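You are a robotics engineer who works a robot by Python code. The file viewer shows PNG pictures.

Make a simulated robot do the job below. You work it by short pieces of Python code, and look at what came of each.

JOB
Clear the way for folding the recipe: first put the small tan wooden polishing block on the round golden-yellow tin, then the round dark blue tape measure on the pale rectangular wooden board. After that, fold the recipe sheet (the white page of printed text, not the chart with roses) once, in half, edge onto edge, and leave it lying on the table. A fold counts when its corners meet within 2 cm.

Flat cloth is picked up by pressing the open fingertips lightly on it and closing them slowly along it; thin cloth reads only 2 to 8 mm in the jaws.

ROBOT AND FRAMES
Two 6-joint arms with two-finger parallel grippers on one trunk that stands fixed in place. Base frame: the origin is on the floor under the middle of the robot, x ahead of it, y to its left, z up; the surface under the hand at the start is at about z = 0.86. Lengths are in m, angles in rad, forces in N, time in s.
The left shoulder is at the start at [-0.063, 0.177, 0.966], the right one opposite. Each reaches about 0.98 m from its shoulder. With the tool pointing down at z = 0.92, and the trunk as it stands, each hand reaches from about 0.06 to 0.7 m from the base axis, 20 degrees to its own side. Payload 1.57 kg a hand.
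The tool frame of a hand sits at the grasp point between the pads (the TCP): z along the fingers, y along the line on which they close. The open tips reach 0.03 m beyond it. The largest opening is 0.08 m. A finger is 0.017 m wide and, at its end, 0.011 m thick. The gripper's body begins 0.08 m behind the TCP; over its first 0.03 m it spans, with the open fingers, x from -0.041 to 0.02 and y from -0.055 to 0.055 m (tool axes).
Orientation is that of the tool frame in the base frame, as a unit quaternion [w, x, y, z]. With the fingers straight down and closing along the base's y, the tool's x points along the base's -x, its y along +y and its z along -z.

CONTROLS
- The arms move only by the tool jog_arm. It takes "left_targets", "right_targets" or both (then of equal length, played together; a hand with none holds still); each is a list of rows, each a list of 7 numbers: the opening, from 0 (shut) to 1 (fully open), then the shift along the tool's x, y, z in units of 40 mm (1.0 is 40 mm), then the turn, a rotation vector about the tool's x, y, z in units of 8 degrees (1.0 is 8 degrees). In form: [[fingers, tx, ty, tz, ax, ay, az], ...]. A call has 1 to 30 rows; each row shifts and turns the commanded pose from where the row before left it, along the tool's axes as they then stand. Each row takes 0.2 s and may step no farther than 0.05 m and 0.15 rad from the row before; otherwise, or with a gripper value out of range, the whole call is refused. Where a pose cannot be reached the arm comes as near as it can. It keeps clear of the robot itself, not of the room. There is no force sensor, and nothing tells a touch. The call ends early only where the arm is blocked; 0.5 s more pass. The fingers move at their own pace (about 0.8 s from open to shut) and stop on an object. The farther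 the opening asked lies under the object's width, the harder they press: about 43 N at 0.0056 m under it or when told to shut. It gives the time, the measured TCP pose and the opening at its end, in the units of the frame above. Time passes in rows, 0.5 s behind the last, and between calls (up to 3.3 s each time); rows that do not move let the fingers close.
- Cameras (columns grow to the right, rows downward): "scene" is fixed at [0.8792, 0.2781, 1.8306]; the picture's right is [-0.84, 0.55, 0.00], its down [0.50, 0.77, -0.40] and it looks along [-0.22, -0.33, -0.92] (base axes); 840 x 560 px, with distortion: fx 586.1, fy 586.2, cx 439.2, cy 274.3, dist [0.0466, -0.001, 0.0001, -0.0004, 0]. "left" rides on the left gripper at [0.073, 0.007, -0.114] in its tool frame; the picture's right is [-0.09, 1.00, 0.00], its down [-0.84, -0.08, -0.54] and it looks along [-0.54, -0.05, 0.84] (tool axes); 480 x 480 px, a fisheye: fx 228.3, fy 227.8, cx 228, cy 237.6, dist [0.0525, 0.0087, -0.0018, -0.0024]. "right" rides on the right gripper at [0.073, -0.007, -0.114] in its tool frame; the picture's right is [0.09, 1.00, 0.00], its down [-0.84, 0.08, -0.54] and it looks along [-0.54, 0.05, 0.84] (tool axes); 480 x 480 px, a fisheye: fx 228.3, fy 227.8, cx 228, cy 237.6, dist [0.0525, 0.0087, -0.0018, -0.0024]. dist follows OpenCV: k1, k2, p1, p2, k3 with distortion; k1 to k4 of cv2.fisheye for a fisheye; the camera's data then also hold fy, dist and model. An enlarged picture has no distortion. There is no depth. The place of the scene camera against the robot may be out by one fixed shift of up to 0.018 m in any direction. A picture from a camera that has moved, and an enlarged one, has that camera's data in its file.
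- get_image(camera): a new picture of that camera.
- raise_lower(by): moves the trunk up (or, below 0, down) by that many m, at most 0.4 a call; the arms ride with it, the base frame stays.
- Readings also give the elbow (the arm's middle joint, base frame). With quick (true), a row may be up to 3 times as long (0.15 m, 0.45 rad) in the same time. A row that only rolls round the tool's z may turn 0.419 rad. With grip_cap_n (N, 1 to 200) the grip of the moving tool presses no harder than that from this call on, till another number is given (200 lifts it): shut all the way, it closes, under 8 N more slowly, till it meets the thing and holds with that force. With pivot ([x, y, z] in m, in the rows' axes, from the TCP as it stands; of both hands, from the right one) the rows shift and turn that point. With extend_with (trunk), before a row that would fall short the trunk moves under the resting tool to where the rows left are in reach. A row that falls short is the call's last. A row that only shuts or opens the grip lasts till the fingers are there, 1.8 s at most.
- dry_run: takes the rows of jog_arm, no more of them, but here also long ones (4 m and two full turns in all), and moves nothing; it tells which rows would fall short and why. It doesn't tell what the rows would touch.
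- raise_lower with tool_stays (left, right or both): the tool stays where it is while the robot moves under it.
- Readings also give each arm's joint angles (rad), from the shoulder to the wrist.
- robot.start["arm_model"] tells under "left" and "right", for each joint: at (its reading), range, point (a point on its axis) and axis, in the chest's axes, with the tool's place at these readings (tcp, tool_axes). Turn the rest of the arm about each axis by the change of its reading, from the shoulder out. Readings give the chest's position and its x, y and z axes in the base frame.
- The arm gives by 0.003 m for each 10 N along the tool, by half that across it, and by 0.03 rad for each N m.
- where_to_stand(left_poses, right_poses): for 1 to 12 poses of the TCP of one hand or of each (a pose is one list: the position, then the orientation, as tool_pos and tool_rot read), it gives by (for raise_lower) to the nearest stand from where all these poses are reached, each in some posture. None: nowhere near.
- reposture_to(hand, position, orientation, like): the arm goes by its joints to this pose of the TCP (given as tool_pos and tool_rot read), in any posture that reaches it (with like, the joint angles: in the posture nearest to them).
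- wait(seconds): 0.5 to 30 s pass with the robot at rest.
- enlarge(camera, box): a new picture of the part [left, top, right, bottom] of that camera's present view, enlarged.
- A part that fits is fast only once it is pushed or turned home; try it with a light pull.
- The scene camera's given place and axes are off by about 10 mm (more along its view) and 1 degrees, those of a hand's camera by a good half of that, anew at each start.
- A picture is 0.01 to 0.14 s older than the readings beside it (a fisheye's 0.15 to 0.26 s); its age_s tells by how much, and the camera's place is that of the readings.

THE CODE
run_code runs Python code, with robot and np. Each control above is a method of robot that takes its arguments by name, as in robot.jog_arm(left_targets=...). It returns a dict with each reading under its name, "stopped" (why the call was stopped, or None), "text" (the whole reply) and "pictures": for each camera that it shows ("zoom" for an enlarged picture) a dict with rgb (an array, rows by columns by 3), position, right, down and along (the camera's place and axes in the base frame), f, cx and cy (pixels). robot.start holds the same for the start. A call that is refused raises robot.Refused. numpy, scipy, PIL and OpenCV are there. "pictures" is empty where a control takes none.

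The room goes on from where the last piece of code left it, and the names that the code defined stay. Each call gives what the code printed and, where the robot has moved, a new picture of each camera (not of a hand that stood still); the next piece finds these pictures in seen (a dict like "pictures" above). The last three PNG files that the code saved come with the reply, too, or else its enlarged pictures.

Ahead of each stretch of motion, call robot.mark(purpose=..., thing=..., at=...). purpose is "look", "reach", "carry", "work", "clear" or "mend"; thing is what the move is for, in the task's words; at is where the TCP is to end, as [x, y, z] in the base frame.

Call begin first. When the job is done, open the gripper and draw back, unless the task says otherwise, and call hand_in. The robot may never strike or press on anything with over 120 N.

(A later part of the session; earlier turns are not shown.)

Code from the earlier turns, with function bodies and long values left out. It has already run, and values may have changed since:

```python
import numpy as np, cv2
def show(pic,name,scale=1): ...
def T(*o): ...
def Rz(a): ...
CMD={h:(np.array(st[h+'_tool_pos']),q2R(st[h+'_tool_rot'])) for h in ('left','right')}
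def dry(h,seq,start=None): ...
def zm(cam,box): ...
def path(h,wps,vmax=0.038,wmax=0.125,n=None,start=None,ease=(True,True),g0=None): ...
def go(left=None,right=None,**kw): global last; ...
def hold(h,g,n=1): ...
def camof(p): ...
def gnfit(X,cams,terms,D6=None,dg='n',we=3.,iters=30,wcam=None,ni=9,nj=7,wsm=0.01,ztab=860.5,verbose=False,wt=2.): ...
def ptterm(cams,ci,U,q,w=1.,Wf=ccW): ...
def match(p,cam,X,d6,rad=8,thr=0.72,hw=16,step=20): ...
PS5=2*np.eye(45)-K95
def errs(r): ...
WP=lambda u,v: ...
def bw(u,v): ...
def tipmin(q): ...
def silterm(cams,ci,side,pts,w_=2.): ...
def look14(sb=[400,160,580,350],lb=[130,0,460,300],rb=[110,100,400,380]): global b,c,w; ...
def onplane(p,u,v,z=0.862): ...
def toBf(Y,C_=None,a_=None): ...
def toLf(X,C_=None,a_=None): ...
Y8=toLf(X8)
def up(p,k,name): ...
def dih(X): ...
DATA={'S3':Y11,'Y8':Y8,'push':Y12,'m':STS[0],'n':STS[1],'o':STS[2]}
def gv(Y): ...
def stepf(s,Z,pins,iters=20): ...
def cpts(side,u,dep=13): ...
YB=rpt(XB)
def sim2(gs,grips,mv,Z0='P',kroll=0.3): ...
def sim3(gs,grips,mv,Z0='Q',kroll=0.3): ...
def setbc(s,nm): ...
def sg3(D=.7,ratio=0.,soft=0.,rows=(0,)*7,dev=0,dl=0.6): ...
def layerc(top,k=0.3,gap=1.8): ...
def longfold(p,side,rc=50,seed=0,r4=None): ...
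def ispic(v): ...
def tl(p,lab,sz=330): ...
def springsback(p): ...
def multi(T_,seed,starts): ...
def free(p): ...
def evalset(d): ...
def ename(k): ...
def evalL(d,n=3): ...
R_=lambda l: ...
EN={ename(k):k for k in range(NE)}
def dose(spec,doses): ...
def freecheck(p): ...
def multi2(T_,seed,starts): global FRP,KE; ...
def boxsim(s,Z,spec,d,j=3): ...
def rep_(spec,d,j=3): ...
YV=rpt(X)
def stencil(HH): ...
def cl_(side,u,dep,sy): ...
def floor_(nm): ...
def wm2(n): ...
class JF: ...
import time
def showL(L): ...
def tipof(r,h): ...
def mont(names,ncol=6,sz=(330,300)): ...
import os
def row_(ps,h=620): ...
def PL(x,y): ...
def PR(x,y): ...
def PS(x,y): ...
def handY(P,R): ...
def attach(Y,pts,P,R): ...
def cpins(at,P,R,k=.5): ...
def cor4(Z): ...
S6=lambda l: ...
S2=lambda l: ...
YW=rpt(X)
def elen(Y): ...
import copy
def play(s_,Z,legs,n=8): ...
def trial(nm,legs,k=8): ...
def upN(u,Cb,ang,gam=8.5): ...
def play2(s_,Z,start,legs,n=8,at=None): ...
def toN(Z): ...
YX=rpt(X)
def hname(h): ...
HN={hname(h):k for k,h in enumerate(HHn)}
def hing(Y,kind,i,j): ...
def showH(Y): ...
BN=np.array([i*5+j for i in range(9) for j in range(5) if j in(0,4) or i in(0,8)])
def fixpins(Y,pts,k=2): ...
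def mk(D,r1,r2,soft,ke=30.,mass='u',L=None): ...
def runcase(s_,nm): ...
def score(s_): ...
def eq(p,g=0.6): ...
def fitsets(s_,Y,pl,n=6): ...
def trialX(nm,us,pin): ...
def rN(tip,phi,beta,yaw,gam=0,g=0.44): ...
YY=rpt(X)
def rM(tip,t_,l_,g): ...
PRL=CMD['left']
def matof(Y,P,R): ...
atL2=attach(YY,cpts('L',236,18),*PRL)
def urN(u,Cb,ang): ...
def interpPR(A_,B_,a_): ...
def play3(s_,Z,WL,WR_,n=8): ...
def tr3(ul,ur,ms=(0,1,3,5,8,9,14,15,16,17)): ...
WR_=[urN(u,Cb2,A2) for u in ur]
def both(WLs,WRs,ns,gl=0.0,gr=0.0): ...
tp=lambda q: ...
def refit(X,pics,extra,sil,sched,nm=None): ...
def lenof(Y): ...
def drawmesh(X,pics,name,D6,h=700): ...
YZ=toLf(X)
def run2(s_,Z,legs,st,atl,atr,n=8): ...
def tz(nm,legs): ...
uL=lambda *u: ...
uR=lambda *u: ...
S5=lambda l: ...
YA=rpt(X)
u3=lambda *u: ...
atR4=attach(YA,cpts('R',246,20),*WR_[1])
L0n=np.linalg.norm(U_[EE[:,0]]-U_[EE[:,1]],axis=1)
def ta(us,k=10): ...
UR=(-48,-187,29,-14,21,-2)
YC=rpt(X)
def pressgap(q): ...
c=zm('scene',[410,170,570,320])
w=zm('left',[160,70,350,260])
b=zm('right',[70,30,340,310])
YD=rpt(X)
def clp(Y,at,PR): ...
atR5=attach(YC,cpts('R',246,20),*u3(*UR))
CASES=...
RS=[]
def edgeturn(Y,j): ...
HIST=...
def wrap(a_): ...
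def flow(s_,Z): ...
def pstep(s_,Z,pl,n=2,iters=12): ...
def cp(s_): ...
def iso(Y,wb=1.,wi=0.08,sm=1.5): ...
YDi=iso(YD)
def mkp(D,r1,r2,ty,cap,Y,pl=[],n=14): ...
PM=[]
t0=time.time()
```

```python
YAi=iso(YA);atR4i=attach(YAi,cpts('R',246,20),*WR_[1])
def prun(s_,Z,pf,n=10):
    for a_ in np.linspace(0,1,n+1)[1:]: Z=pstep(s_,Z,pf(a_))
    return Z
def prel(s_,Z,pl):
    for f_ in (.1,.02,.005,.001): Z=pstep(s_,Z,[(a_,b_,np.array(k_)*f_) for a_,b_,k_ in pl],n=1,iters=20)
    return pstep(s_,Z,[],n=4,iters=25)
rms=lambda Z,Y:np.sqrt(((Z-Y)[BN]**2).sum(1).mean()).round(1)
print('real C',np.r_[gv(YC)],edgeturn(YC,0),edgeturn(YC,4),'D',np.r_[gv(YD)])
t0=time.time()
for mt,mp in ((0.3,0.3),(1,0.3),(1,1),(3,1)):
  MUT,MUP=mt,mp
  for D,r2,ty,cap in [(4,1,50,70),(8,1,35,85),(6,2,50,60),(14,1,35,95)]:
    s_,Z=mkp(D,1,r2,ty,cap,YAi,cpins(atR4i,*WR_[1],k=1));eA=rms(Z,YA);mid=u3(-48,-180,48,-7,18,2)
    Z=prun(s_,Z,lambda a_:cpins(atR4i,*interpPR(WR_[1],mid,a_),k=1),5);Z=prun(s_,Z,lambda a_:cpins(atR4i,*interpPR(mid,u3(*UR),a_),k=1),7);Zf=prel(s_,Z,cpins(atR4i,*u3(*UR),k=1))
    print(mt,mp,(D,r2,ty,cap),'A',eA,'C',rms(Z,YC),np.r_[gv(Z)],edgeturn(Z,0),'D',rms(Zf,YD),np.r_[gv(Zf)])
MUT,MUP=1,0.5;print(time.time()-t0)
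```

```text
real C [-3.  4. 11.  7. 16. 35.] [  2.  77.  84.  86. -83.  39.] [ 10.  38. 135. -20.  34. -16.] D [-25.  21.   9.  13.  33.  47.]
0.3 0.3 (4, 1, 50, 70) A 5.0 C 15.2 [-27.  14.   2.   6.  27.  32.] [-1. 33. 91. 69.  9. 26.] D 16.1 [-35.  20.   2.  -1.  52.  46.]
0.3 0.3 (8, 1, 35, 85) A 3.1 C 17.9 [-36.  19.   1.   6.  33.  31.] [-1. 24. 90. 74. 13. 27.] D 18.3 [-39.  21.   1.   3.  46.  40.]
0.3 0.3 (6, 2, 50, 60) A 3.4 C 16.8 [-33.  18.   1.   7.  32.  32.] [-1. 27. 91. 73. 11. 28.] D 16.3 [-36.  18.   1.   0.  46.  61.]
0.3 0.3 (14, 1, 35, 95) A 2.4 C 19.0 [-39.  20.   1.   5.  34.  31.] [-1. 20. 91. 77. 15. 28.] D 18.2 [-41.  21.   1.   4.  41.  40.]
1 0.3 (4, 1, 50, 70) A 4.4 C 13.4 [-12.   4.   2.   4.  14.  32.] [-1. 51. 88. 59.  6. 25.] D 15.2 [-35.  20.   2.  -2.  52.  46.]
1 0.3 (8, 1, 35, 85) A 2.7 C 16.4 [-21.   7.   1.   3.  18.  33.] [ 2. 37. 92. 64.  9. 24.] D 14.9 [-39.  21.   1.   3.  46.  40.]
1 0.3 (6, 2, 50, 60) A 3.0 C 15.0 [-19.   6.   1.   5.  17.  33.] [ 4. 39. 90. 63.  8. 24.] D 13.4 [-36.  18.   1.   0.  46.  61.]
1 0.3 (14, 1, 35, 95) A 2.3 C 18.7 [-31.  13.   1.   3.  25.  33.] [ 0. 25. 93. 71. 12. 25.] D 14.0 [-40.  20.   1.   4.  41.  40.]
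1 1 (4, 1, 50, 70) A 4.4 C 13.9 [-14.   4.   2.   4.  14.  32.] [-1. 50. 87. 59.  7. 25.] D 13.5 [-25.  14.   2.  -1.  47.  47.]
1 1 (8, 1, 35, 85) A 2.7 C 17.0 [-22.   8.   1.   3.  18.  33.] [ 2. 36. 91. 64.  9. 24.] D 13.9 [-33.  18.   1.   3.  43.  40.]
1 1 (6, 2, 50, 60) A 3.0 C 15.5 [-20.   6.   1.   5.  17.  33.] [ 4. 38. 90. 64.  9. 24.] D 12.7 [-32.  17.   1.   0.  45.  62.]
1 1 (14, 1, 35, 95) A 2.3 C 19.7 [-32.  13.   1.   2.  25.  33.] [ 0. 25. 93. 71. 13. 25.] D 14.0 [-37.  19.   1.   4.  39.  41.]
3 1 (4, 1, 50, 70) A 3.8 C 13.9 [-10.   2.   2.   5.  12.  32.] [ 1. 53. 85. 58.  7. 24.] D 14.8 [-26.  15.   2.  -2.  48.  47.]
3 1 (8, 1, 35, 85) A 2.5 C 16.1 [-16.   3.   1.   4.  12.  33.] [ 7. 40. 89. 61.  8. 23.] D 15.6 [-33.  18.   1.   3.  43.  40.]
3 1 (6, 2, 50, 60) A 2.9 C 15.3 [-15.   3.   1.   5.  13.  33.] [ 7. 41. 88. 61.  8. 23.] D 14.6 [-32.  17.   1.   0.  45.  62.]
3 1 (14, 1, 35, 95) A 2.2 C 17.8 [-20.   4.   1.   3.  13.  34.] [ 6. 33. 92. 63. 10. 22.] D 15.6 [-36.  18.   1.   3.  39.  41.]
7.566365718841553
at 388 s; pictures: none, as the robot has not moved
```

```python
MUT,MUP=1,0.5
PM=[]
for D,r2,ty,cap in [(8,1,35,85),(12,1,25,90),(6,1,45,70),(10,2,35,85),(16,1,20,100),(6,2,50,60),(8,1,50,75),(14,1,35,95)]:
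    s_,Z=mkp(D,1,r2,ty,cap,YDi);Z=pstep(s_,Z,[],n=3,iters=25);PM.append((s_,Z))
def frm(Z):
    e2=Z[0]-Z[4];e2[2]=0;e2/=np.linalg.norm(e2);return np.array([e2[1],-e2[0],0]),e2
def m_press(pts,zt=3.):
    def f(s_,Z):
        Ws=[bw(*q) for q in pts];P0_=[W@Z for W in Ws]
        pf=lambda a_:[(W,p0+[0,0,a_*min(zt-p0[2],0)],[0.003,0.003,1]) for W,p0 in zip(Ws,P0_)]
        Z=prun(s_,Z,pf,8)
        for a_ in (.8,.6,.4,.2):
            pl=pf(a_);Z=pstep(s_,Z,[q for q in pl],n=1)
            if all(s_.w[k_,2]*(W@Z-p)[2]<0 for k_,(W,p,_) in enumerate(pl)): break
        return pstep(s_,Z,[],n=4,iters=25)
    return f
def m_arch(v_,u_,d,zt,pitch=None,dy=0,vs=None):
    """apex stopped at column vs, material point (u_,v_) pushed back by d and down to zt"""
    def f(s_,Z):
        e1,e2=frm(Z);Wa=bw(148.5,vs or v_);pa=Wa@Z;W=bw(u_,v_);p0=W@Z;p1=p0-d*e1+dy*e2;p1[2]=zt
        W2=bw(u_-10,v_);q0=W2@Z;q1=p1+(10*(-np.cos(np.radians(pitch))*e1+np.sin(np.radians(pitch))*np.array([0,0,1])) if pitch else 0)
        pf=lambda a_:[(Wa,pa,[.5,.02,.002]),(W,p0+a_*(p1-p0),[.5,.5,.5])]+([(W2,q0+a_*(q1-q0),[.05,.0,.5])] if pitch else [])
        Z=prun(s_,Z,pf,10);f.held=Z;return prel(s_,Z,pf(1))
    return f
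def ev_(nm,ops,PMs=None,show_=True):
    out=[]
    for s_,Z in PMs or PM:
        s_=cp(s_)
        for f in ops: Z=f(s_,Z)
        out.append((s_,Z))
    o=np.array([np.r_[gv(Z)] for s_,Z in out]);m=np.maximum(np.linalg.norm(o[:,:3],axis=1),np.linalg.norm(o[:,3:],axis=1))
    if show_: print('%-34s'%nm,'med',np.median(o,0),'worst',m,'L',np.median([edgeturn(Z,0) for s_,Z in out],0),'R',np.median([edgeturn(Z,4) for s_,Z in out],0))
    return out
t0=time.time()
ev_('none',[])
ev_('press L (186,30)',[m_press([(186,30)])]);ev_('press L2',[m_press([(186,15),(186,105)])]);ev_('press R',[m_press([(165,170)])]);ev_('press all',[m_press([(180,15),(180,105),(180,195)])])
for d in (15,25,35): ev_('pinch c3.7 d%d'%d,[m_arch(195,226,d,4)])
for d in (20,30): ev_('clamp246 d%d'%d,[m_arch(200,250,d,26,30,vs=180)])
for d in (20,30,40): ev_('ear d%d'%d,[m_arch(203,290,d,12,45,vs=180)])
print(time.time()-t0)
```

```text
none                               med [-25.  22.   1.  17.  31.  33.] worst [42. 49. 43. 49. 49. 49. 49. 49.] L [-1. 27. 97. 79.  0.  3.] R [  7.  59. 110.   7.  12. -17.]
press L (186,30)                   med [-23.  21.   1.  16.  30.  32.] worst [40. 47. 41. 48. 47. 49. 48. 47.] L [-1. 27. 99. 75.  2.  4.] R [  7.  58. 110.   7.  12. -17.]
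press L2                           med [-23.  21.   1.  16.  30.  31.] worst [40. 46. 41. 48. 44. 49. 48. 47.] L [-1. 27. 98. 76.  1.  4.] R [  7.  58. 111.   7.  12. -17.]
press R                            med [-24.  22.   1.  17.  31.  33.] worst [41. 48. 42. 49. 48. 49. 49. 49.] L [-1. 27. 97. 78.  0.  3.] R [  7.  59. 110.   7.  12. -17.]
press all                          med [-24.  22.   1.  16.  30.  28.] worst [40. 41. 41. 49. 37. 49. 48. 48.] L [-1. 27. 98. 78. -0.  3.] R [  7.  58. 112.   7.  12. -17.]
pinch c3.7 d15                     med [-24.  22.   1.  17.  30.  26.] worst [38. 40. 42. 47. 38. 49. 49. 47.] L [-1. 27. 97. 79. -0.  3.] R [  7.  60. 110.  10.   9. -17.]
pinch c3.7 d25                     med [-23.  22.   1.  17.  28.  22.] worst [34. 36. 37. 43. 35. 48. 47. 42.] L [-1. 28. 98. 78. -1.  3.] R [  7.  61. 110.  18.   1. -17.]
pinch c3.7 d35                     med [-23.  22.   1.  16.  27.  19.] worst [33. 34. 35. 41. 32. 47. 45. 40.] L [-1. 28. 98. 78. -1.  3.] R [  7.  61. 110.  22.  -4. -17.]
clamp246 d20                       med [-24.  22.   1.  16.  31.  32.] worst [48. 44. 44. 49. 43. 49. 48. 49.] L [-1. 27. 98. 78. -0.  3.] R [  7.  59. 110.   6.  14. -17.]
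clamp246 d30                       med [-22.  21.   1.  14.  35.  42.] worst [57. 60. 52. 49. 58. 56. 57. 64.] L [-1. 28. 99. 77. -2.  3.] R [  7.  60. 110. -13.  29. -17.]
ear d20                            med [-25.  23.   1.  13.  27.  13.] worst [34. 34. 35. 49. 46. 34. 34. 34.] L [-1. 26. 97. 79.  0.  3.] R [  7.  59. 110.   7.  12.  16.]
ear d30                            med [-25.  22.   1.   8.  32.  35.] worst [34. 72. 33. 49. 72. 49. 56. 51.] L [-1. 27. 97. 79.  0.  3.] R [  7.  59. 109.   7.  12. -20.]
ear d40                            med [-24.  22.   1.  -7.  50.  51.] worst [68. 75. 65. 55. 76. 70. 74. 77.] L [-1. 27. 97. 78.  0.  3.] R [  7.  59. 109.   7.  12. -73.]
28.27391219139099
at 388 s; pictures: none, as the robot has not moved
```

```python
s_,Z=PM[1];s_=cp(s_);W=bw(186,30);p0=W@Z;print(p0,np.degrees(s_.th0[[HN[('lat',5,0)],HN[('lat',4,0)],HN[('lat',3,0)]]]))
for a_ in np.linspace(0,1,9)[1:]:
    Z=pstep(s_,Z,[(W,p0+[0,0,a_*(3-p0[2])],[0.003,0.003,1])]);print(W@Z,s_.it,edgeturn(Z,0),np.r_[gv(Z)],np.degrees(s_.th0[[HN[('lat',5,0)],HN[('lat',4,0)],HN[('lat',3,0)]]]))
print(Z[:,2].reshape(9,5))
```

```text
[-165.  -71.   43.] [56. 89. 19.]
[-167.  -71.   38.] 3 [ -1.  18. 106.  77.  -1.   3.] [-25.  22.   1.  15.  32.  38.] [56. 89. 19.]
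[-169.  -70.   34.] 5 [ -2.   9. 114.  75.  -2.   3.] [-24.  22.   1.  13.  33.  44.] [56. 89. 19.]
[-169.  -70.   29.] 6 [ -3.   3. 123.  72.  -4.   2.] [-22.  21.   1.  10.  31.  46.] [56. 90. 19.]
[-166.  -69.   25.] 6 [ -3.   2. 134.  65.  -9.  -1.] [-15.  17.   1.   9.  25.  40.] [56. 90. 19.]
[-163.  -69.   20.] 8 [ -3.   1. 145.  58. -15.  -5.] [-11.  13.   1.   8.  20.  34.] [56. 90. 19.]
[-161.  -68.   15.] 6 [ -3.   1. 154.  47. -20.   1.] [-7. 10.  1.  7. 16. 28.] [56. 90. 19.]
[-159.  -68.   11.] 8 [ -3.   1. 163.  32. -14.   2.] [-3.  7.  1.  5. 13. 26.] [51. 90. 19.]
[-158.  -68.    6.] 11 [ -3.   2. 164.  27. -14.   4.] [-3.  8.  1.  4. 17. 51.] [36. 90. 19.]
[[ 1.  2.  3.  5.  1.]
 [ 1.  2.  3.  4.  3.]
 [ 1.  1.  0.  1.  2.]
 [-0. -2. -2.  1.  4.]
 [-1.  3. 13. 21. 29.]
 [10.  3.  9. 15. 40.]
 [ 2. 10. 18. 18. 47.]
 [ 3.  5. 19. 22. 44.]
 [ 2.  3. 19. 28. 52.]]
at 388 s; pictures: none, as the robot has not moved
```

```python
def m_press(pts,zt=3.):
    def f(s_,Z):
        Ws=[bw(*q) for q in pts];P0_=[W@Z for W in Ws]
        pf=lambda a_:[(W,p0+[0,0,a_*min(zt-p0[2],0)],[0.003,0.003,1]) for W,p0 in zip(Ws,P0_)]
        Z=prun(s_,Z,pf,8);f.held=Z;return prel(s_,Z,pf(1))
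    return f
def e2(nm,ops,PMs=None):
    o=ev_(nm,ops,PMs);print('      held(last) L',edgeturn(ops[-1].held,0),'R',edgeturn(ops[-1].held,4),np.r_[gv(ops[-1].held)]);return o
t0=time.time()
e2('press L (186,30)',[m_press([(186,30)])]);e2('press L2',[m_press([(186,15),(186,105)])]);e2('press all',[m_press([(186,15),(186,105),(186,195)])])
for d in (25,40): e2('pinch c3.7 d%d'%d,[m_arch(195,226,d,4)])
e2('pinch c3 d35',[m_arch(160,226,35,4)])
e2('pressL + pinch d35',[m_press([(186,15),(186,105)]),m_arch(195,226,35,4)])
print(time.time()-t0)
```

```text
press L (186,30)                   med [-23.  21.   1.  16.  30.  32.] worst [40. 46. 41. 48. 47. 49. 48. 47.] L [-1. 27. 99. 76.  2.  4.] R [  7.  58. 110.   7.  12. -17.]
      held(last) L [ -4.   2. 164.  28. -13.   4.] R [  5.  38. 116.   8.  17. -19.] [-3.  8.  1.  3. 19. 57.]
press L2                           med [-23.  21.   1.  16.  30.  31.] worst [40. 46. 41. 48. 44. 49. 48. 47.] L [-1. 27. 98. 76.  1.  4.] R [  7.  58. 110.   7.  12. -17.]
      held(last) L [ -4.   1. 172.  16. -16.  18.] R [  2.  34. 129.  14.  16. -19.] [-2.  5.  1.  3. 11. 26.]
press all                          med [-23.  22.   1.  16.  30.  28.] worst [39. 39. 41. 48. 35. 49. 48. 47.] L [-1. 27. 98. 76.  2.  4.] R [  7.  58. 112.   7.  12. -17.]
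      held(last) L [ -3.   1. 173.  13.  -7.   3.] R [  0.  31. 170. -28.  21. -25.] [-1.  2.  1.  0.  4. 11.]
pinch c3.7 d25                     med [-23.  22.   1.  17.  28.  22.] worst [34. 36. 37. 43. 35. 48. 47. 42.] L [-1. 28. 98. 78. -1.  3.] R [  7.  61. 110.  18.   1. -17.]
      held(last) L [ 9. 34. 97. 72. -5.  1.] R [ 22.  65. 120.  31. -56. -10.] [-13.  21.   2.  15.  23.   4.]
pinch c3.7 d40                     med [-23.  22.   1.  16.  27.  19.] worst [32. 33. 35. 40. 31. 46. 44. 39.] L [-1. 28. 98. 78. -1.  3.] R [  7.  61. 110.  23.  -6. -17.]
      held(last) L [13. 36. 97. 66. -7.  1.] R [ 24.  67. 125.  31. -73.  -9.] [-5. 17.  2. 10. 18.  4.]
pinch c3 d35                       med [-25.  23.   1.  17.  32.  32.] worst [44. 49. 39. 49. 49. 50. 50. 49.] L [-1. 27. 96. 80.  0.  4.] R [  7.  60. 109.   7.  12. -17.]
      held(last) L [-0. 22. 93. 83.  5.  5.] R [  5.  64. 114.  11.  13. -28.] [-31.  25.   2.  15.  32.  15.]
pressL + pinch d35                 med [-23.  21.   1.  16.  27.  19.] worst [32. 32. 35. 40. 28. 47. 45. 39.] L [-1. 28. 99. 76.  1.  3.] R [  7.  61. 110.  22.  -4. -17.]
      held(last) L [12. 35. 98. 65. -6.  1.] R [ 23.  66. 124.  32. -69.  -9.] [-7. 18.  2. 11. 19.  4.]
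26.70262885093689
at 388 s; pictures: none, as the robot has not moved
```

```python
np.set_printoptions(precision=3,suppress=True,linewidth=220)
Cb4=np.array([0.635,0.015]);A4=-3.6
def toN4(Y): return (toBf(Y)-np.r_[Cb4*1000,861])@Rz(A4)
N=toN4(YD);print(N.reshape(9,5,3)[3:,[0,1,3,4]].reshape(-1,12).round(0));print(bw(183,35)@N)
def lt(x,y,z,be=50,g=0.,ph=0,yaw=0): P,R=upN((x,y,z,ph,be,yaw),Cb4,A4,gam=0);return (P,R,g)
def n4(P): return ((np.array(P)*1000-np.r_[Cb4*1000,861])@Rz(A4))
print(n4(tp(CMD['left'])),n4(tp(CMD['right'])))
# the lower fingertip's outer edge touches: 11 mm off the tip centre
def ltc(x,y,z,be=50,g=0.): b_=np.radians(be);return lt(x,y-0.011e3*np.sin(b_),z+11*np.cos(b_),be,g)
q=ltc(-110,-32,0);print(tipmin(q),n4(q[0]+q[1]@[0,0.011,0.03]),n4(q[0]+q[1]@[0,-0.011,0.03]))
s1=path('left',[lt(-106,8,80,32,0.1,yaw=8),ltc(-110,-24,58),ltc(-112,-27,40),ltc(-113,-32,16),ltc(-113,-34,0.5)],vmax=0.014,wmax=0.11)
print(len(s1),dry('left',s1)['text'],[round(tipmin(q),3) for q in s1])
```

```text
[[-111.   -0.    3. -110.  -52.    3. -110. -158.    5. -110. -210.    6.]
 [-143.   -0.   21. -143.  -53.   19. -135. -156.   33. -126. -207.   40.]
 [-121.   -3.   52. -115.  -53.   44.  -99. -152.   21.  -92. -197.   49.]
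 [ -90.    5.   36.  -78.  -46.   43.  -63. -147.   24.  -56. -191.   52.]
 [ -56.   11.   24.  -50.  -40.   19.  -29. -139.   23.  -21. -187.   42.]
 [ -25.   20.    9.  -15.  -30.   16.    5. -131.   24.   14. -176.   47.]]
[-118.943  -36.426   45.087]
[-104.266   26.11    76.049] [ -42.99  -218.262   29.   ]
0.861 [-110.  -32.    0.] [-110.     -48.853   14.141]
14 every row is in reach [np.float64(0.911), np.float64(0.917), np.float64(0.923), np.float64(0.927), np.float64(0.928), np.float64(0.926), np.float64(0.924), np.float64(0.92), np.float64(0.909), np.float64(0.896), np.float64(0.883), np.float64(0.872), np.float64(0.865), np.float64(0.861)]
at 388 s; pictures: scene
```

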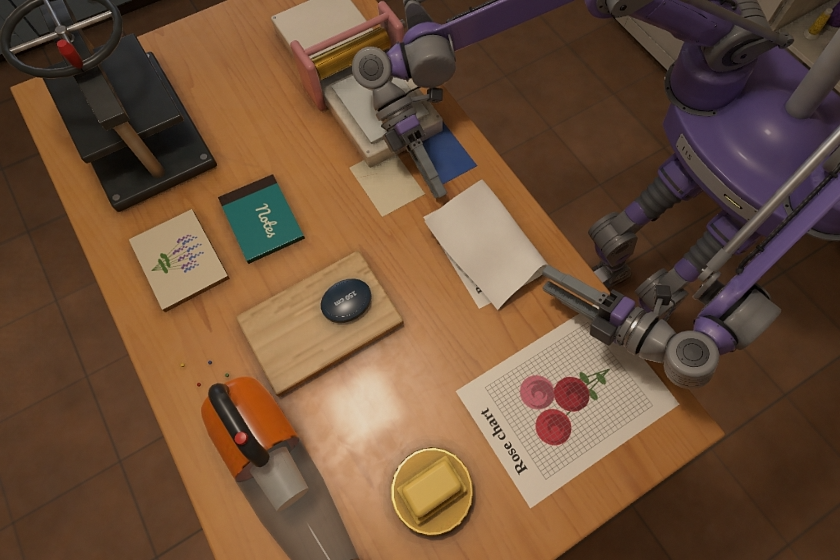

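```python
s1=path('left',[lt(-110,6,80,32,0.1,yaw=8),ltc(-118,-26,58),ltc(-118,-29,42),ltc(-115,-33,16),ltc(-111,-35,0.5)],vmax=0.012,wmax=0.11)
print(len(s1),dry('left',s1)['text'])
robot.mark(purpose='work',thing='recipe sheet',at=[float(v) for v in s1[-1][0]])
r=go(left=s1,right=hold('right',0.28,len(s1)));errs(r)
look14([410,180,560,320],[110,90,380,300],[150,70,330,280])
```

```text
15 every row is in reach
left [ 0.523 -0.001  0.893] err mm [0.5 0.7 1.1] rot deg [-0.02  0.12 -0.1 ] w 0.0
right [ 0.58  -0.225  0.906] err mm [0.3 0.  0.2] rot deg [ 0.26  0.38 -0.03] w 0.0222
stopped: None clock 391.7 chest [-0.092, -0.0008, 0.9697]
left [0.5 0.7 1.1] [-0.4  2.  -1.8] 0.0
right [0.3 0.  0.2] [ 4.6  6.6 -0.5] 0.0222
at 392 s; pictures: scene, left, w.png
```

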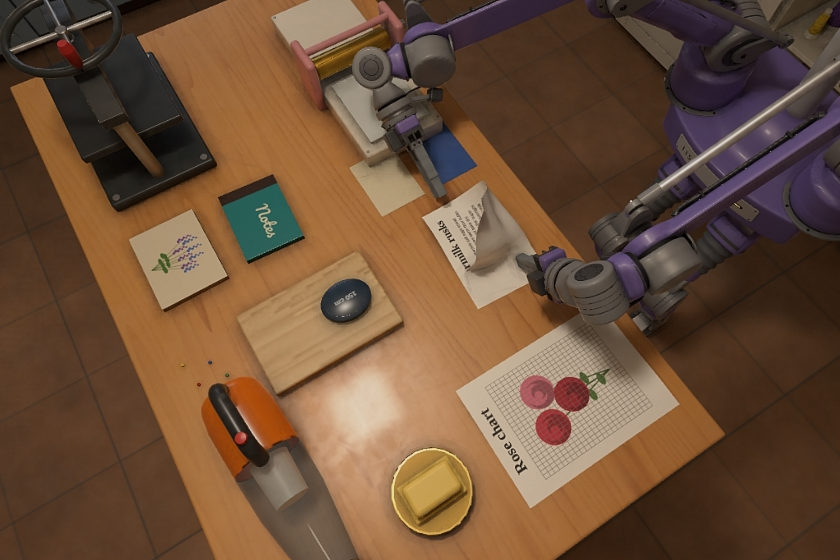

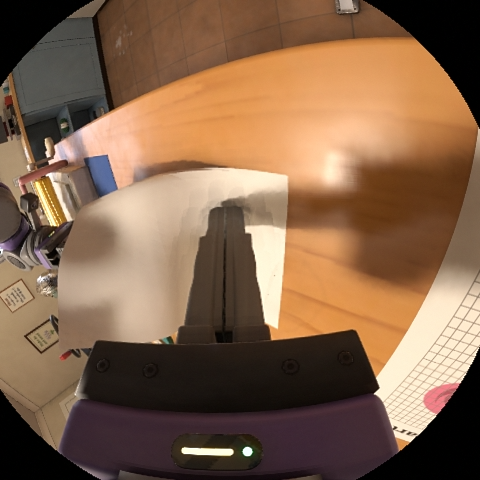

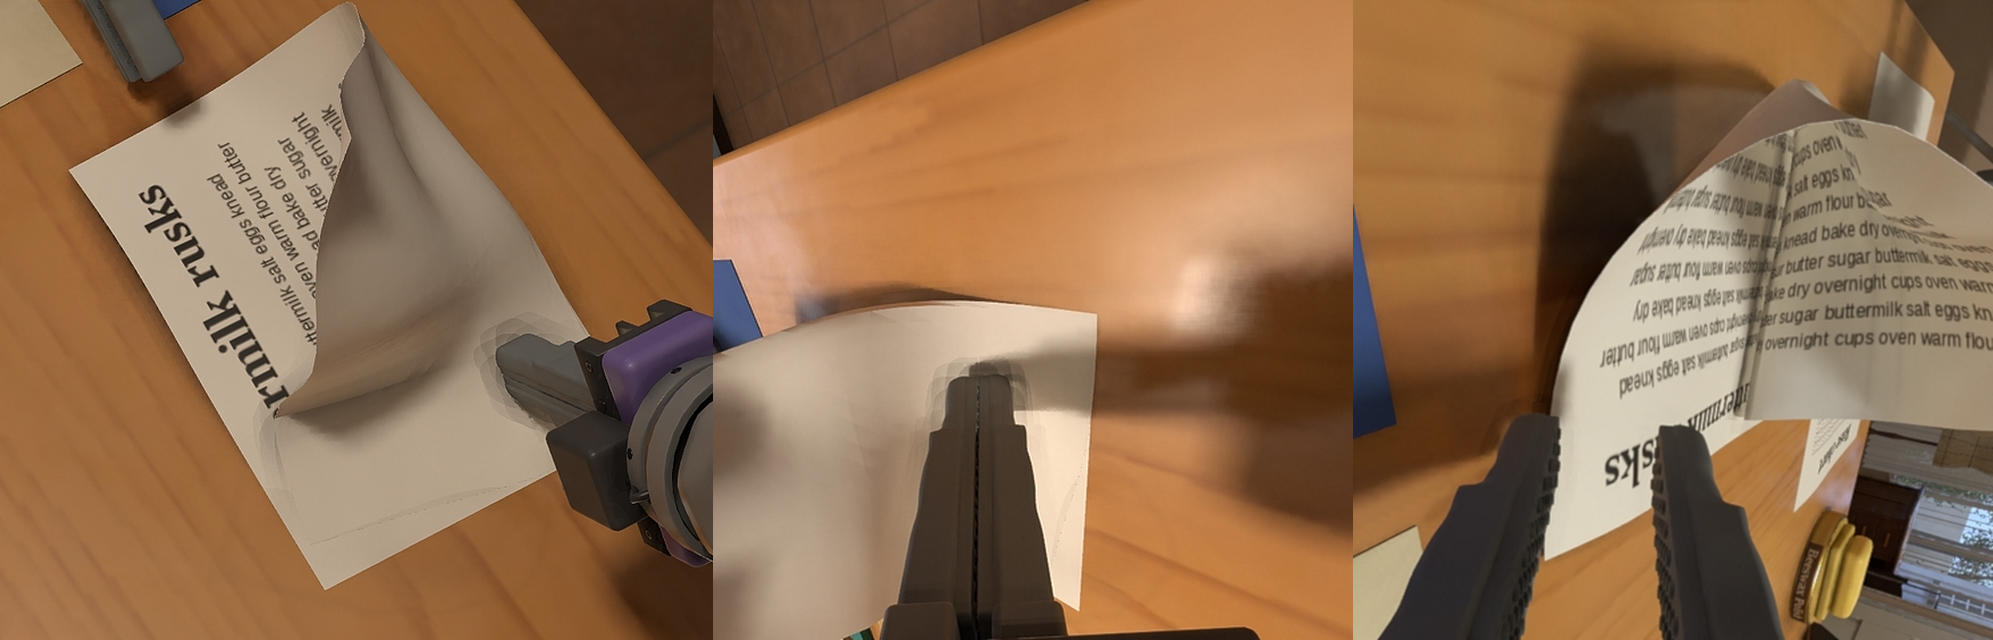

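```python
KE=(c,b,w)
c=zm('scene',[410,172,550,315]);w=zm('left',[40,130,320,360]);b=zm('right',[160,60,420,280])
up(c,1.6,'c.png');up(w,2,'l.png');up(b,2,'r.png')
```

```text
at 392 s; pictures: c.png, l.png, r.png
```

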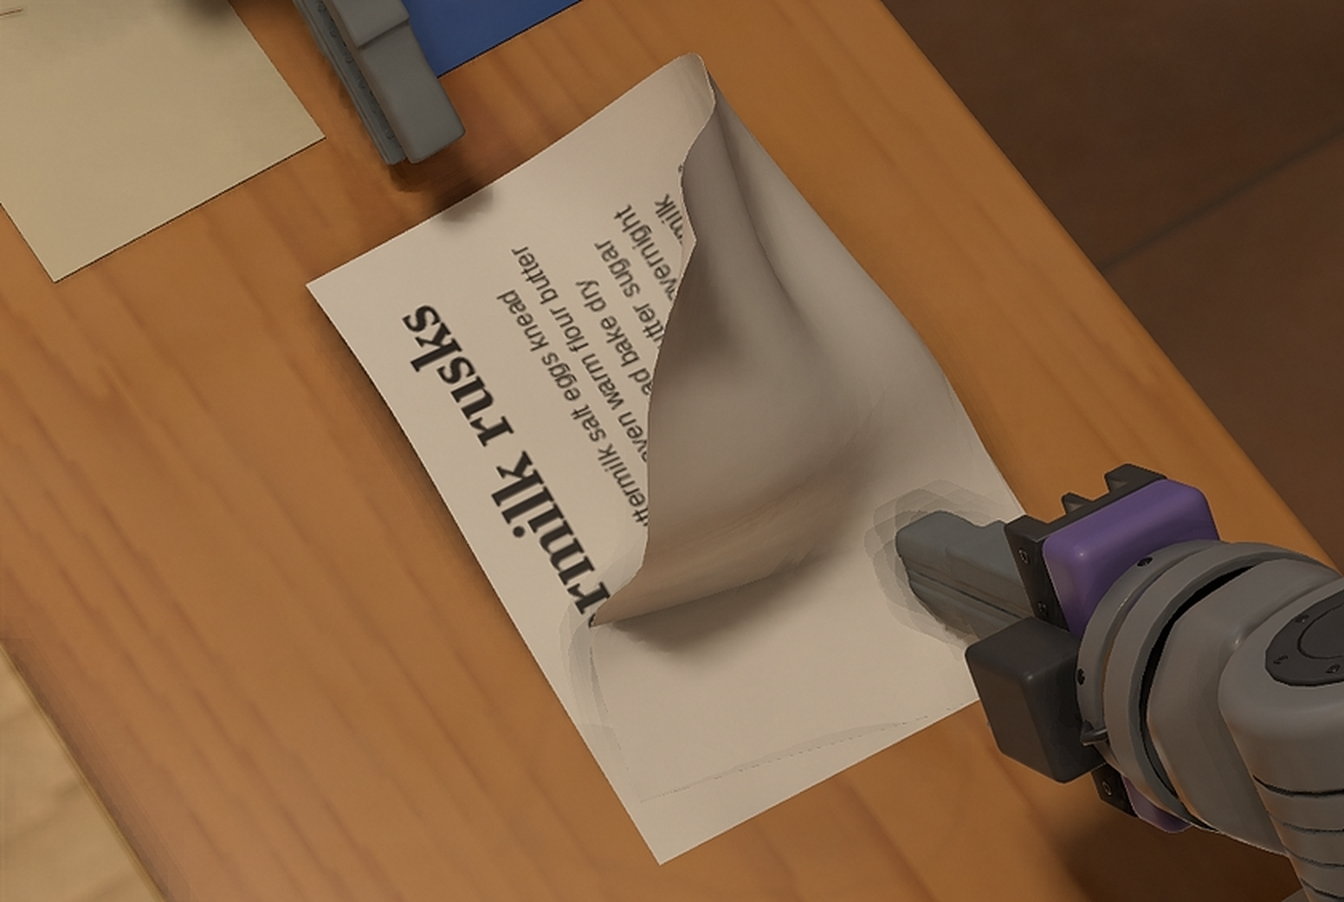

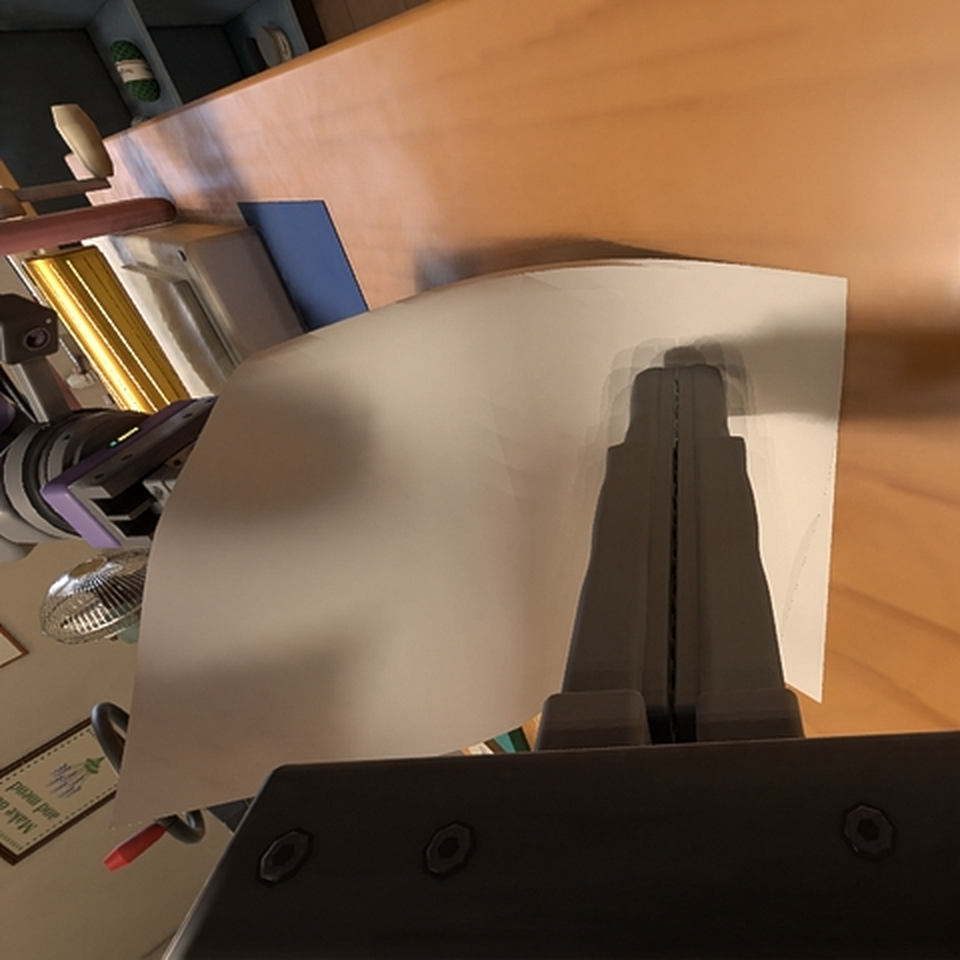

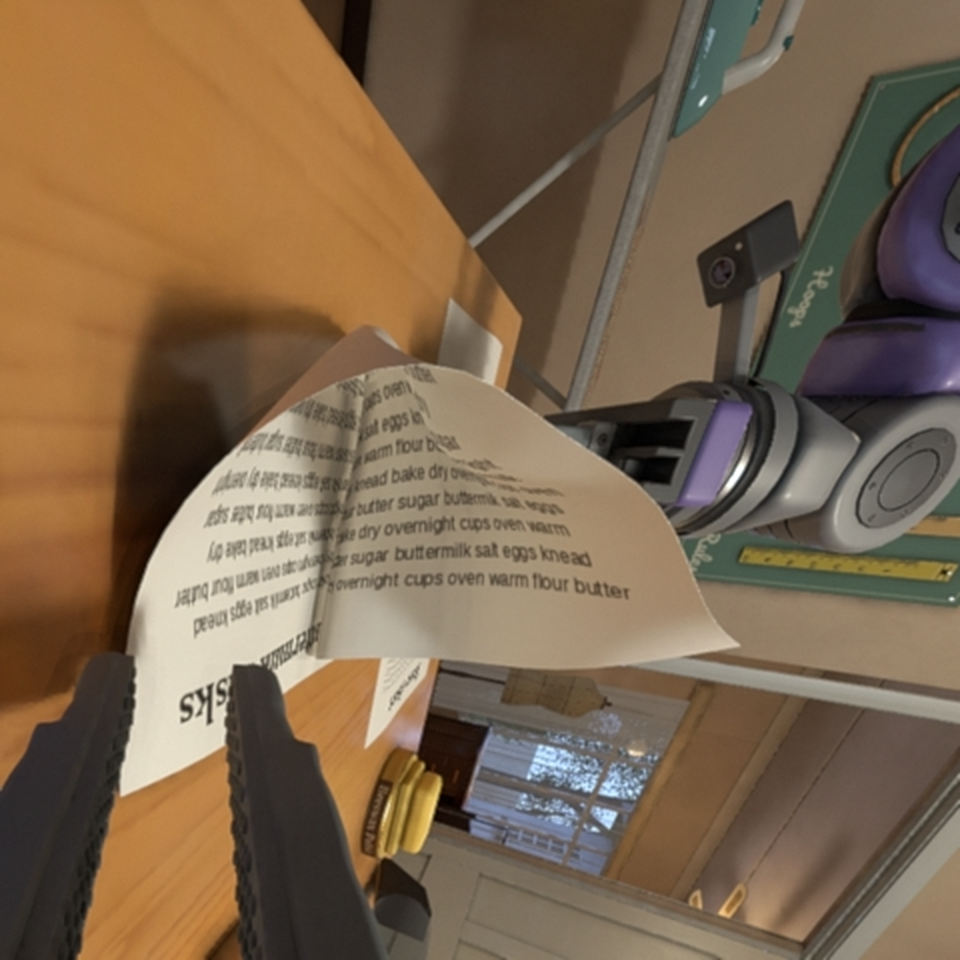

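```python
np.set_printoptions(precision=0,suppress=True,linewidth=220)
KE2=(c,b,w)
for nm,p_ in [('B',(640,801)),('C',(660,864)),('l1',(750,768)),('l2',(830,741)),('l3',(930,718)),('81',(592,625)),('D',(306,285)),('fold',(1022,505)),('fold2',(975,425))]: print(nm,n4(onplane(c,*S6([p_])[0],0.862)),end='; ')
print();
for nm,p_ in [('apexL',(847,280)),('C',(821,704)),('l',(820,512)),('l',(795,585)),('l',(786,625)),('f',(750,265)),('f',(680,259))]: print(nm,n4(onplane(w,*S2([p_])[0],0.862)),end='; ')
print('\nA',n4(T((c,*S6([(696,242)])[0]),(b,*S2([(740,645)])[0]))[0]),'81',n4(T((c,*S6([(592,625)])[0]),(b,*S2([(318,657)])[0]))[0]))
ex_=[(0,np.array([[297,0],[0,210.],[0,0],[297,210],[148.5,0]])[:4],S6([(640,801),(306,285),(660,864),(696,242)]),3),
(1,np.array([[297,210.],[0,210]]),S2([(740,645),(120,795)]),2),
(2,np.array([[0,0.],[297,210],[148.5,0]]),S2([(821,704),(110,830),(847,280)]),1.5)]
sil=[(1,'R',S2([(130,640),(145,570),(185,500),(250,435),(310,390),(365,368),(420,365),(470,373),(540,420),(620,475),(665,520),(690,580),(715,620)]),1.),
(1,'N',S2([(690,655),(620,666),(520,666),(440,659),(370,657)]),1.),(1,'F',S2([(180,765),(230,735)]),1.),
(2,'L',S2([(845,350),(838,450),(830,560),(825,650),(818,516),(795,585),(786,625)]),1.),
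(2,'N',S2([(170,815),(235,800),(420,757),(490,738),(535,715)]),1.),
(2,'R',S2([(125,770),(140,660),(150,560),(175,480),(205,420)]),1.),
(0,'N',S6([(680,285),(655,370),(645,450),(646,530),(638,575),(600,612),(593,660),(605,715),(622,760)]),1.5),
(0,'L',S6([(690,786),(750,768),(830,741),(880,728),(750,817),(850,765),(950,712)]),1.5),
(0,'R',S6([(400,232),(500,180),(580,127),(650,76),(695,54),(712,85),(700,135),(682,175),(688,215)]),1.5),
(0,'F',S6([(370,385),(450,515),(540,665),(600,765)]),1.5)]
Ng=np.zeros((9,5,3));Nl=toN4(YD).reshape(9,5,3);Ng[:3]=Nl[:3]
Ng[3]=[(-111,0,1),(-111,-52,1),(-111,-104,4),(-108,-155,12),(-102,-205,22)];Ng[4]=[(-148,0,2),(-148,-52,3),(-143,-100,22),(-135,-148,38),(-125,-196,52)]
Ng[5]=[(-111,0,3),(-120,-52,4),(-108,-92,35),(-110,-130,62),(-115,-172,85)];Ng[6]=[(-75,-7,3),(-85,-58,4),(-85,-78,52),(-88,-108,92),(-92,-148,115)]
Ng[7]=[(-39,-13,3),(-50,-65,4),(-52,-80,55),(-58,-100,100),(-65,-125,140)];Ng[8]=[(-3,-19,3),(-15,-70,4),(-18,-78,56),(-28,-88,105),(-50,-100,155)]
Xg=Ng.reshape(-1,3)@Rz(A4).T+np.r_[Cb4*1000,861]
def zterm(ids,z_,w_=1.):
    def t(X,D6):
        W=np.eye(45)[ids];return w_*(X[ids,2]-z_),W,np.tile([0,0,w_],(len(ids),1)),None,None
    return t
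def refit2(X,pics,extra,sil,sched,more=[]):
    cams=[camof(p) for p in pics];D6=np.zeros((len(pics),6));wc=np.array([[3]*6]+[[1/5,1/5,1/5,1/2,1/2,1/2]]*(len(pics)-1))
    for rad,we,ws in sched:
        DD=[]
        if rad:
            M=[match(p,cams[i],PS5@X,D6[i],rad=rad) for i,p in enumerate(pics[:2])]
            for i,m in enumerate(M):
                if len(m[0]):
                    k=np.linalg.norm(m[3],axis=1)<(0.7 if rad<5 else rad*0.4)
                    if k.sum(): DD.append((i,m[0][k],m[1][k],2 if rad<7 else 0.7))
        tt=[ptterm(cams,ci,U,q,w_,WP) for ci,U,q,w_ in DD+extra]+[silterm(cams,*a_) for a_ in sil]+more
        X,D6,cs=gnfit(X,cams,tt,D6,'b',we,wcam=wc,ni=9,nj=5,wsm=ws)
    print([len(d_[1]) for d_ in DD],cs.round(0));return X,D6,M
X,D6,M=refit2(Xg,[c,b,w],ex_,sil,((0,.5,.02),(0,.3,.02),(9,.3,.02),(9,.3,.01),(9,.2,.01),(6,.2,.01),(4,.2,.01)),[zterm([20,21,25,26,30,35,40,15,16],862.,1.)])
YE=toLf(X);print(toN4(YE).reshape(9,15)[3:]);showH(YE);np.set_printoptions(precision=1,suppress=True,linewidth=220);showL(elen(X));print(D6)
```

```text
B [ -3. -19.   1.]; C [ 2. -0.  1.]; l1 [-35. -13.   1.]; l2 [-58.  -9.   1.]; l3 [-87.  -2.   1.]; 81 [-18. -72.   1.]; D [   2. -208.    1.]; fold [-145.  -46.    1.]; fold2 [-147.  -74.    1.]; 
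apexL [-144.   -0.    1.]; C [-1. -0.  1.]; l [-82.  -4.   1.]; l [-51. -11.   1.]; l [-31. -14.   1.]; f [-145.  -24.    1.]; f [-144.  -45.    1.]; 
A [-52. -95. 153.] 81 [-14. -69.  10.]
[51, 197] [ 1. 12.  0.  0.  0.  2.  1.  1.  1.  0.  1.  1.  0.  0.  1.  1. 12.  0.  5.  3.]
[[-109.   -1.    1. -107.  -53.    1. -108. -105.    2. -106. -156.   13.  -98. -203.   33.]
 [-147.   -1.    1. -148.  -53.    1. -142. -102.   19. -132. -149.   39. -114. -192.   62.]
 [-109.    1.    1. -117.  -47.    2. -123.  -84.   44.  -98. -130.   53. -104. -168.   90.]
 [ -72.   -7.    1.  -84.  -56.    5.  -92.  -65.   52.  -92. -106.   82.  -90. -144.  116.]
 [ -38.  -13.    1.  -50.  -63.    5.  -57.  -56.   58.  -65.  -89.   97.  -66. -123.  136.]
 [  -2.  -19.    1.  -12.  -70.   10.  -22.  -55.   61.  -30.  -78.  108.  -53.  -95.  153.]]
0 lat  lon [  6.   1. -10.] dia [-5.  7. -7.  6.]
1 lat [ -6.  -7.  -9. -15.] lon [ 6.  2. -6.] dia [  6. -10.  -1.  23.]
2 lat [ 2. 10. 12.  8.] lon [ 0.  0. -3.] dia [ 0.  2. 18. 28.]
3 lat [-1. -3.  9.  5.] lon [ 2. -9. -2.] dia [ 0. 33. 24. 21.]
4 lat [179. 147.  79.  87.] lon [-19.  29. -18.] dia [ -2. -58.  32. -50.]
5 lat [ 3. 65.  7. -8.] lon [-44.  76.  -8.] dia [ -5. -55. -67.  15.]
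6 lat [ 4. 46. 66. 28.] lon [-73.  62.  14.] dia [ -1. -33. -32. -10.]
7 lat [ 1. 23. 36. 27.] lon [-86.  55.  17.] dia [ -8. -16. -21. -58.]
8 lat  lon  dia 
diag dir {np.int64(-1)}
0 lat [ 0.3 -0.2 -1.3  0.2] | lon [-4.8 -0.9  0.  -0.2 -0.6] | dia [-1.8 -0.2 -0.7  0.2]
1 lat [ 1.  -0.1 -0.9  0.7] | lon [-0.2  0.5 -0.7 -0.4  0. ] | dia [-3.1 -0.1 -0.9  0. ]
2 lat [-0.4 -0.2 -0.4 -0.8] | lon [ 4.6 -2.3 -0.2 -0.6 -0.9] | dia [-1.  -1.4 -0.5 -1.1]
3 lat [-0.1 -0.8 -0.5 -0.8] | lon [ 1.5  3.4  1.2  0.1 -1.8] | dia [ 1.7  0.6  0.7 -0.2]
4 lat [-0.1 -0.1 -1.2 -0.1] | lon [ 1.3 -5.7 -0.7  4.2  0.8] | dia [ 2.7 -0.8  1.5  0.2]
5 lat [-4.   3.7  1.1  0.8] | lon [ 0.2 -2.4 -0.4  1.   1.4] | dia [-4.4 -2.2  1.5 -0.6]
6 lat [-1.8 -3.5 -1.5 -1.3] | lon [-2.3 -2.7 -0.7 -1.4 -0. ] | dia [-1.5 -1.4  1.  -0.9]
7 lat [-0.2  0.8 -0.9 -0.8] | lon [-0.8  1.3 -1.7  1.  -1.1] | dia [ 0.8  3.   1.5 -0.7]
8 lat [0.1 2.  0.8 0.9] | lon  | dia 
[[ 0.1  0.1  0.   0.1  0.  -0. ]
 [-1.2  0.7 -0.7 -2.7 -1.   0.8]
 [ 1.9 -0.3 -1.7  0.1  0.3  0.8]]
at 392 s; pictures: none, as the robot has not moved
```

```python
np.set_printoptions(precision=0,suppress=True,linewidth=220)
MUT,MUP=0.8,0.5
def Lw(spec):
    L=L0n-0.25
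    for k_,v_ in spec.items(): L[EN[k_]]+=v_
    return L
CASES={'W':(YW,fixpins(YW,cpts('L',236,17)+[(14,191)],1)),'X':(YX,fixpins(YX,cpts('L',236,17)+[(14,191)],1)),'Y':(YY,clp(YY,atL2,PRL)),'Z':(YZ,fixpins(YZ,cpts('L',232,17)+cpts('R',246,20),1)),
 'A':(YA,clp(YA,atR4,WR_[1])),'C':(YC,clp(YC,atR5,u3(*UR))),'D':(YD,[]),'E':(YE,[(bw(*q),bw(*q)@YE*[1,1,0]+[0,0,2.5],[.3,.3,3]) for q in ((175,35),(192,35))]+[(bw(111,35),bw(111,35)@YE,[.3,.3,3])])}
kB=np.full((45,1),0.0005);kB[BN]=0.05
def runcase(s_,nm):
    Y,pl=CASES[nm];s_.teth=(Y,kB);Z=stepf(s_,Y.copy(),pl,iters=25);s_.teth=None
    for i in range(2): Z=stepf(s_,Z,pl,iters=35)
    return Z
def mk2(D,spec,s4=60,s3=0,soft=0.1,r1=1,r2=1,ear=-25,s5=0):
    s_=mk(D,r1,r2,soft,L=Lw(spec))
    for j in range(4): s_.th0[HN[('lat',4,j)]]=np.radians(s4);s_.th0[HN[('lat',3,j)]]=np.radians(s3);s_.th0[HN[('lat',5,j)]]=np.radians(s5)
    s_.th0[HN[('dia',7,3)]]=np.radians(ear);return s_
t0=time.time();print(list(CASES))
for nm,spec in [('none',{}),('41',{'lon(4,1)':-10}),('51',{'lon(5,1)':-10}),('half',{'lon(4,1)':-5,'lon(5,1)':-5}),('41+42',{'lon(4,1)':-10,'lon(4,2)':-10}),('41+d',{'lon(4,1)':-10,'diag(4,1)':-6}),('41+42+d',{'lon(4,1)':-10,'lon(4,2)':-10,'diag(4,1)':-6}),('51+52',{'lon(5,1)':-10,'lon(5,2)':-10})]:
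    for D,s4,soft in ((4,0,.1),(5,45,.1),(6,0,1.)): print('%8s'%nm,(D,s4,soft),score(mk2(D,spec,s4,soft=soft)))
print(time.time()-t0)
```

```text
['W', 'X', 'Y', 'Z', 'A', 'C', 'D', 'E']
    none (4, 0, 0.1) [78. 81. 80. 21. 24. 28. 33. 60.]
    none (5, 45, 0.1) [77. 76. 75. 23. 10. 18. 15. 64.]
    none (6, 0, 1.0) [79. 66. 65. 13. 13. 22. 31. 71.]
      41 (4, 0, 0.1) [77. 65. 37. 21. 11. 25. 33. 51.]
      41 (5, 45, 0.1) [80. 61. 39. 22.  8. 19. 16. 55.]
      41 (6, 0, 1.0) [79. 51. 31. 12. 11. 21. 31. 59.]
      51 (4, 0, 0.1) [77. 79. 57. 23. 22. 39. 63. 40.]
      51 (5, 45, 0.1) [74. 62. 57. 22. 13. 25. 28. 59.]
      51 (6, 0, 1.0) [74. 33. 70. 12. 17. 17. 70. 58.]
    half (4, 0, 0.1) [80. 36. 68. 23. 23. 37. 56. 45.]
    half (5, 45, 0.1) [74. 36. 38. 22. 12. 25. 26. 46.]
    half (6, 0, 1.0) [74. 63. 60. 12. 19. 23. 60. 44.]
   41+42 (4, 0, 0.1) [ 5. 71. 38. 20. 10. 20. 26. 54.]
   41+42 (5, 45, 0.1) [78. 70. 39. 24. 12. 18. 18. 56.]
   41+42 (6, 0, 1.0) [72. 62. 58. 21. 15. 21. 23. 59.]
    41+d (4, 0, 0.1) [75. 47. 60. 23. 21. 41. 49. 34.]
    41+d (5, 45, 0.1) [73. 36. 56. 24. 13. 28. 29. 37.]
    41+d (6, 0, 1.0) [77. 41. 44. 24. 17. 19. 47. 38.]
 41+42+d (4, 0, 0.1) [73. 75. 80. 23. 19. 34. 41. 42.]
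 41+42+d (5, 45, 0.1) [73. 73. 76. 22. 11. 25. 21. 43.]
 41+42+d (6, 0, 1.0) [74. 66. 52. 23. 15. 24. 37. 46.]
   51+52 (4, 0, 0.1) [64. 31. 55. 21. 16. 33. 45. 35.]
   51+52 (5, 45, 0.1) [66. 34. 55. 21.  9. 23. 24. 40.]
   51+52 (6, 0, 1.0) [70. 30. 55. 21. 15. 17. 46. 51.]
13.378398180007935
at 392 s; pictures: none, as the robot has not moved
```

```python
def iso2(Y,L,sm=1.5):
    s_=mk(sm,1,1,0.1,L=L);s_.m=s_.m*0;s_.th0[[HN[('lat',4,j)] for j in range(4)]]=1.5;s_.teth=(Y,kB);Z=stepf(s_,Y.copy(),[],iters=80);return Z
def mkq(D,ty,cap,L,Y,r1=1,r2=1,pl=[],n=10):
    s_=mk(D,r1,r2,0.1,L=L);s_.ty=np.radians(ty);s_.cap=np.radians(cap);th=wrap(dih(Y)[0]);s_.th0=np.clip(th-np.clip(th,-s_.ty,s_.ty),-s_.cap,s_.cap)
    for it in range(n):
        s_.teth=(Y,0.003);Z=stepf(s_,Y.copy(),pl,iters=25);s_.teth=None
        s_.th0=np.clip(np.clip(s_.th0+0.8*wrap(th-dih(Z)[0]),th-s_.ty,th+s_.ty),-s_.cap,s_.cap)
    Z=Y.copy()
    for i in range(3): Z=stepf(s_,Z,pl,iters=30)
    return s_,Z
def pressE(s_,Z):
    qs=((175,35),(192,35));Ws=[bw(*q) for q in qs];P0_=[W@Z for W in Ws];P1_=[W@YE*[1,1,0]+[0,0,2.5] for W in Ws]
    pf=lambda a_:[(W,p0+a_*(p1-p0),[.02,.02,3]) for W,p0,p1 in zip(Ws,P0_,P1_)]
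    Z=prun(s_,Z,pf,12);return pstep(s_,Z,pf(1),n=3,iters=25)
t0=time.time();print('real E',np.r_[gv(YE)])
for nm,spec in [('none',{}),('41',{'lon(4,1)':-10}),('51',{'lon(5,1)':-10}),('half',{'lon(4,1)':-5,'lon(5,1)':-5}),('41+d',{'lon(4,1)':-10,'diag(4,1)':-6}),('51+d',{'lon(5,1)':-10,'diag(5,1)':-6}),('51+52',{'lon(5,1)':-10,'lon(5,2)':-10})]:
    L=Lw(spec);Yi=iso2(YD,L);o=[]
    for D,ty in ((5,45),(12,45),(25,45),(12,20),(30,15)):
        s_,Z=mkq(D,ty,110,L,Yi);Ze=pressE(s_,Z);o.append('%d/%d: D%.0f E%.0f Az%.0f By%.0f'%(D,ty,rms(Z,YD),rms(Ze,YE),Ze[44,2],gv(Ze)[0][1]))
    print('%6s'%nm,'iso',rms(Yi,YD),' | '.join(o))
print(time.time()-t0,os.cpu_count())
```

```text
real E [ -4. -19.   0. -55. 114. 154.]
  none iso 2.1 5/45: D12 E65 Az23 By2 | 12/45: D12 E50 Az74 By2 | 25/45: D36 E46 Az88 By4 | 12/20: D8 E62 Az33 By4 | 30/15: D11 E48 Az76 By7
    41 iso 2.1 5/45: D11 E57 Az37 By25 | 12/45: D10 E52 Az54 By25 | 25/45: D30 E47 Az70 By24 | 12/20: D6 E53 Az50 By26 | 30/15: D14 E47 Az69 By25
    51 iso 2.6 5/45: D11 E36 Az111 By3 | 12/45: D12 E37 Az117 By10 | 25/45: D25 E36 Az107 By12 | 12/20: D6 E43 Az92 By8 | 30/15: D13 E38 Az92 By22
  half iso 2.1 5/45: D10 E52 Az56 By19 | 12/45: D11 E48 Az68 By19 | 25/45: D27 E45 Az78 By20 | 12/20: D6 E48 Az67 By20 | 30/15: D14 E44 Az79 By22
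  41+d iso 2.7 5/45: D12 E48 Az66 By19 | 12/45: D16 E45 Az78 By17 | 25/45: D27 E46 Az76 By18 | 12/20: D7 E47 Az71 By21 | 30/15: D14 E45 Az77 By23
  51+d iso 4.1 5/45: D10 E60 Az34 By9 | 12/45: D35 E51 Az65 By7 | 25/45: D41 E48 Az74 By8 | 12/20: D7 E56 Az47 By9 | 30/15: D16 E50 Az64 By10
 51+52 iso 3.8 5/45: D11 E54 Az49 By7 | 12/45: D136 E147 Az36 By-12 | 25/45: D104 E44 Az85 By9 | 12/20: D5 E49 Az64 By9 | 30/15: D21 E41 Az88 By13
11.651010990142822 2
at 392 s; pictures: none, as the robot has not moved
```

```python
np.set_printoptions(precision=3,suppress=True,linewidth=220)
s1=path('left',[ltc(-101,-35,0.3)],n=6)
robot.mark(purpose='work',thing='recipe sheet',at=[float(v) for v in s1[-1][0]])
r=go(left=s1,right=hold('right',0.28,len(s1)));errs(r)
c=zm('scene',[410,172,550,315]);w=zm('left',[40,130,320,360]);b=zm('right',[160,60,420,280])
show(row_([c,w,b],600),'r.png')
```

```text
left [ 0.533 -0.003  0.893] err mm [ 0.3 -0.5  1.3] rot deg [-0.02  0.12 -0.1 ] w 0.0
right [ 0.58  -0.225  0.907] err mm [ 0.2 -0.1  0.3] rot deg [ 0.26  0.38 -0.03] w 0.0222
stopped: None clock 393.4 chest [-0.0921, -0.0008, 0.9697]
left [ 0.3 -0.5  1.3] [-0.4  2.  -1.8] 0.0
right [ 0.2 -0.1  0.3] [ 4.6  6.6 -0.5] 0.0222
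at 394 s; pictures: scene, left
```

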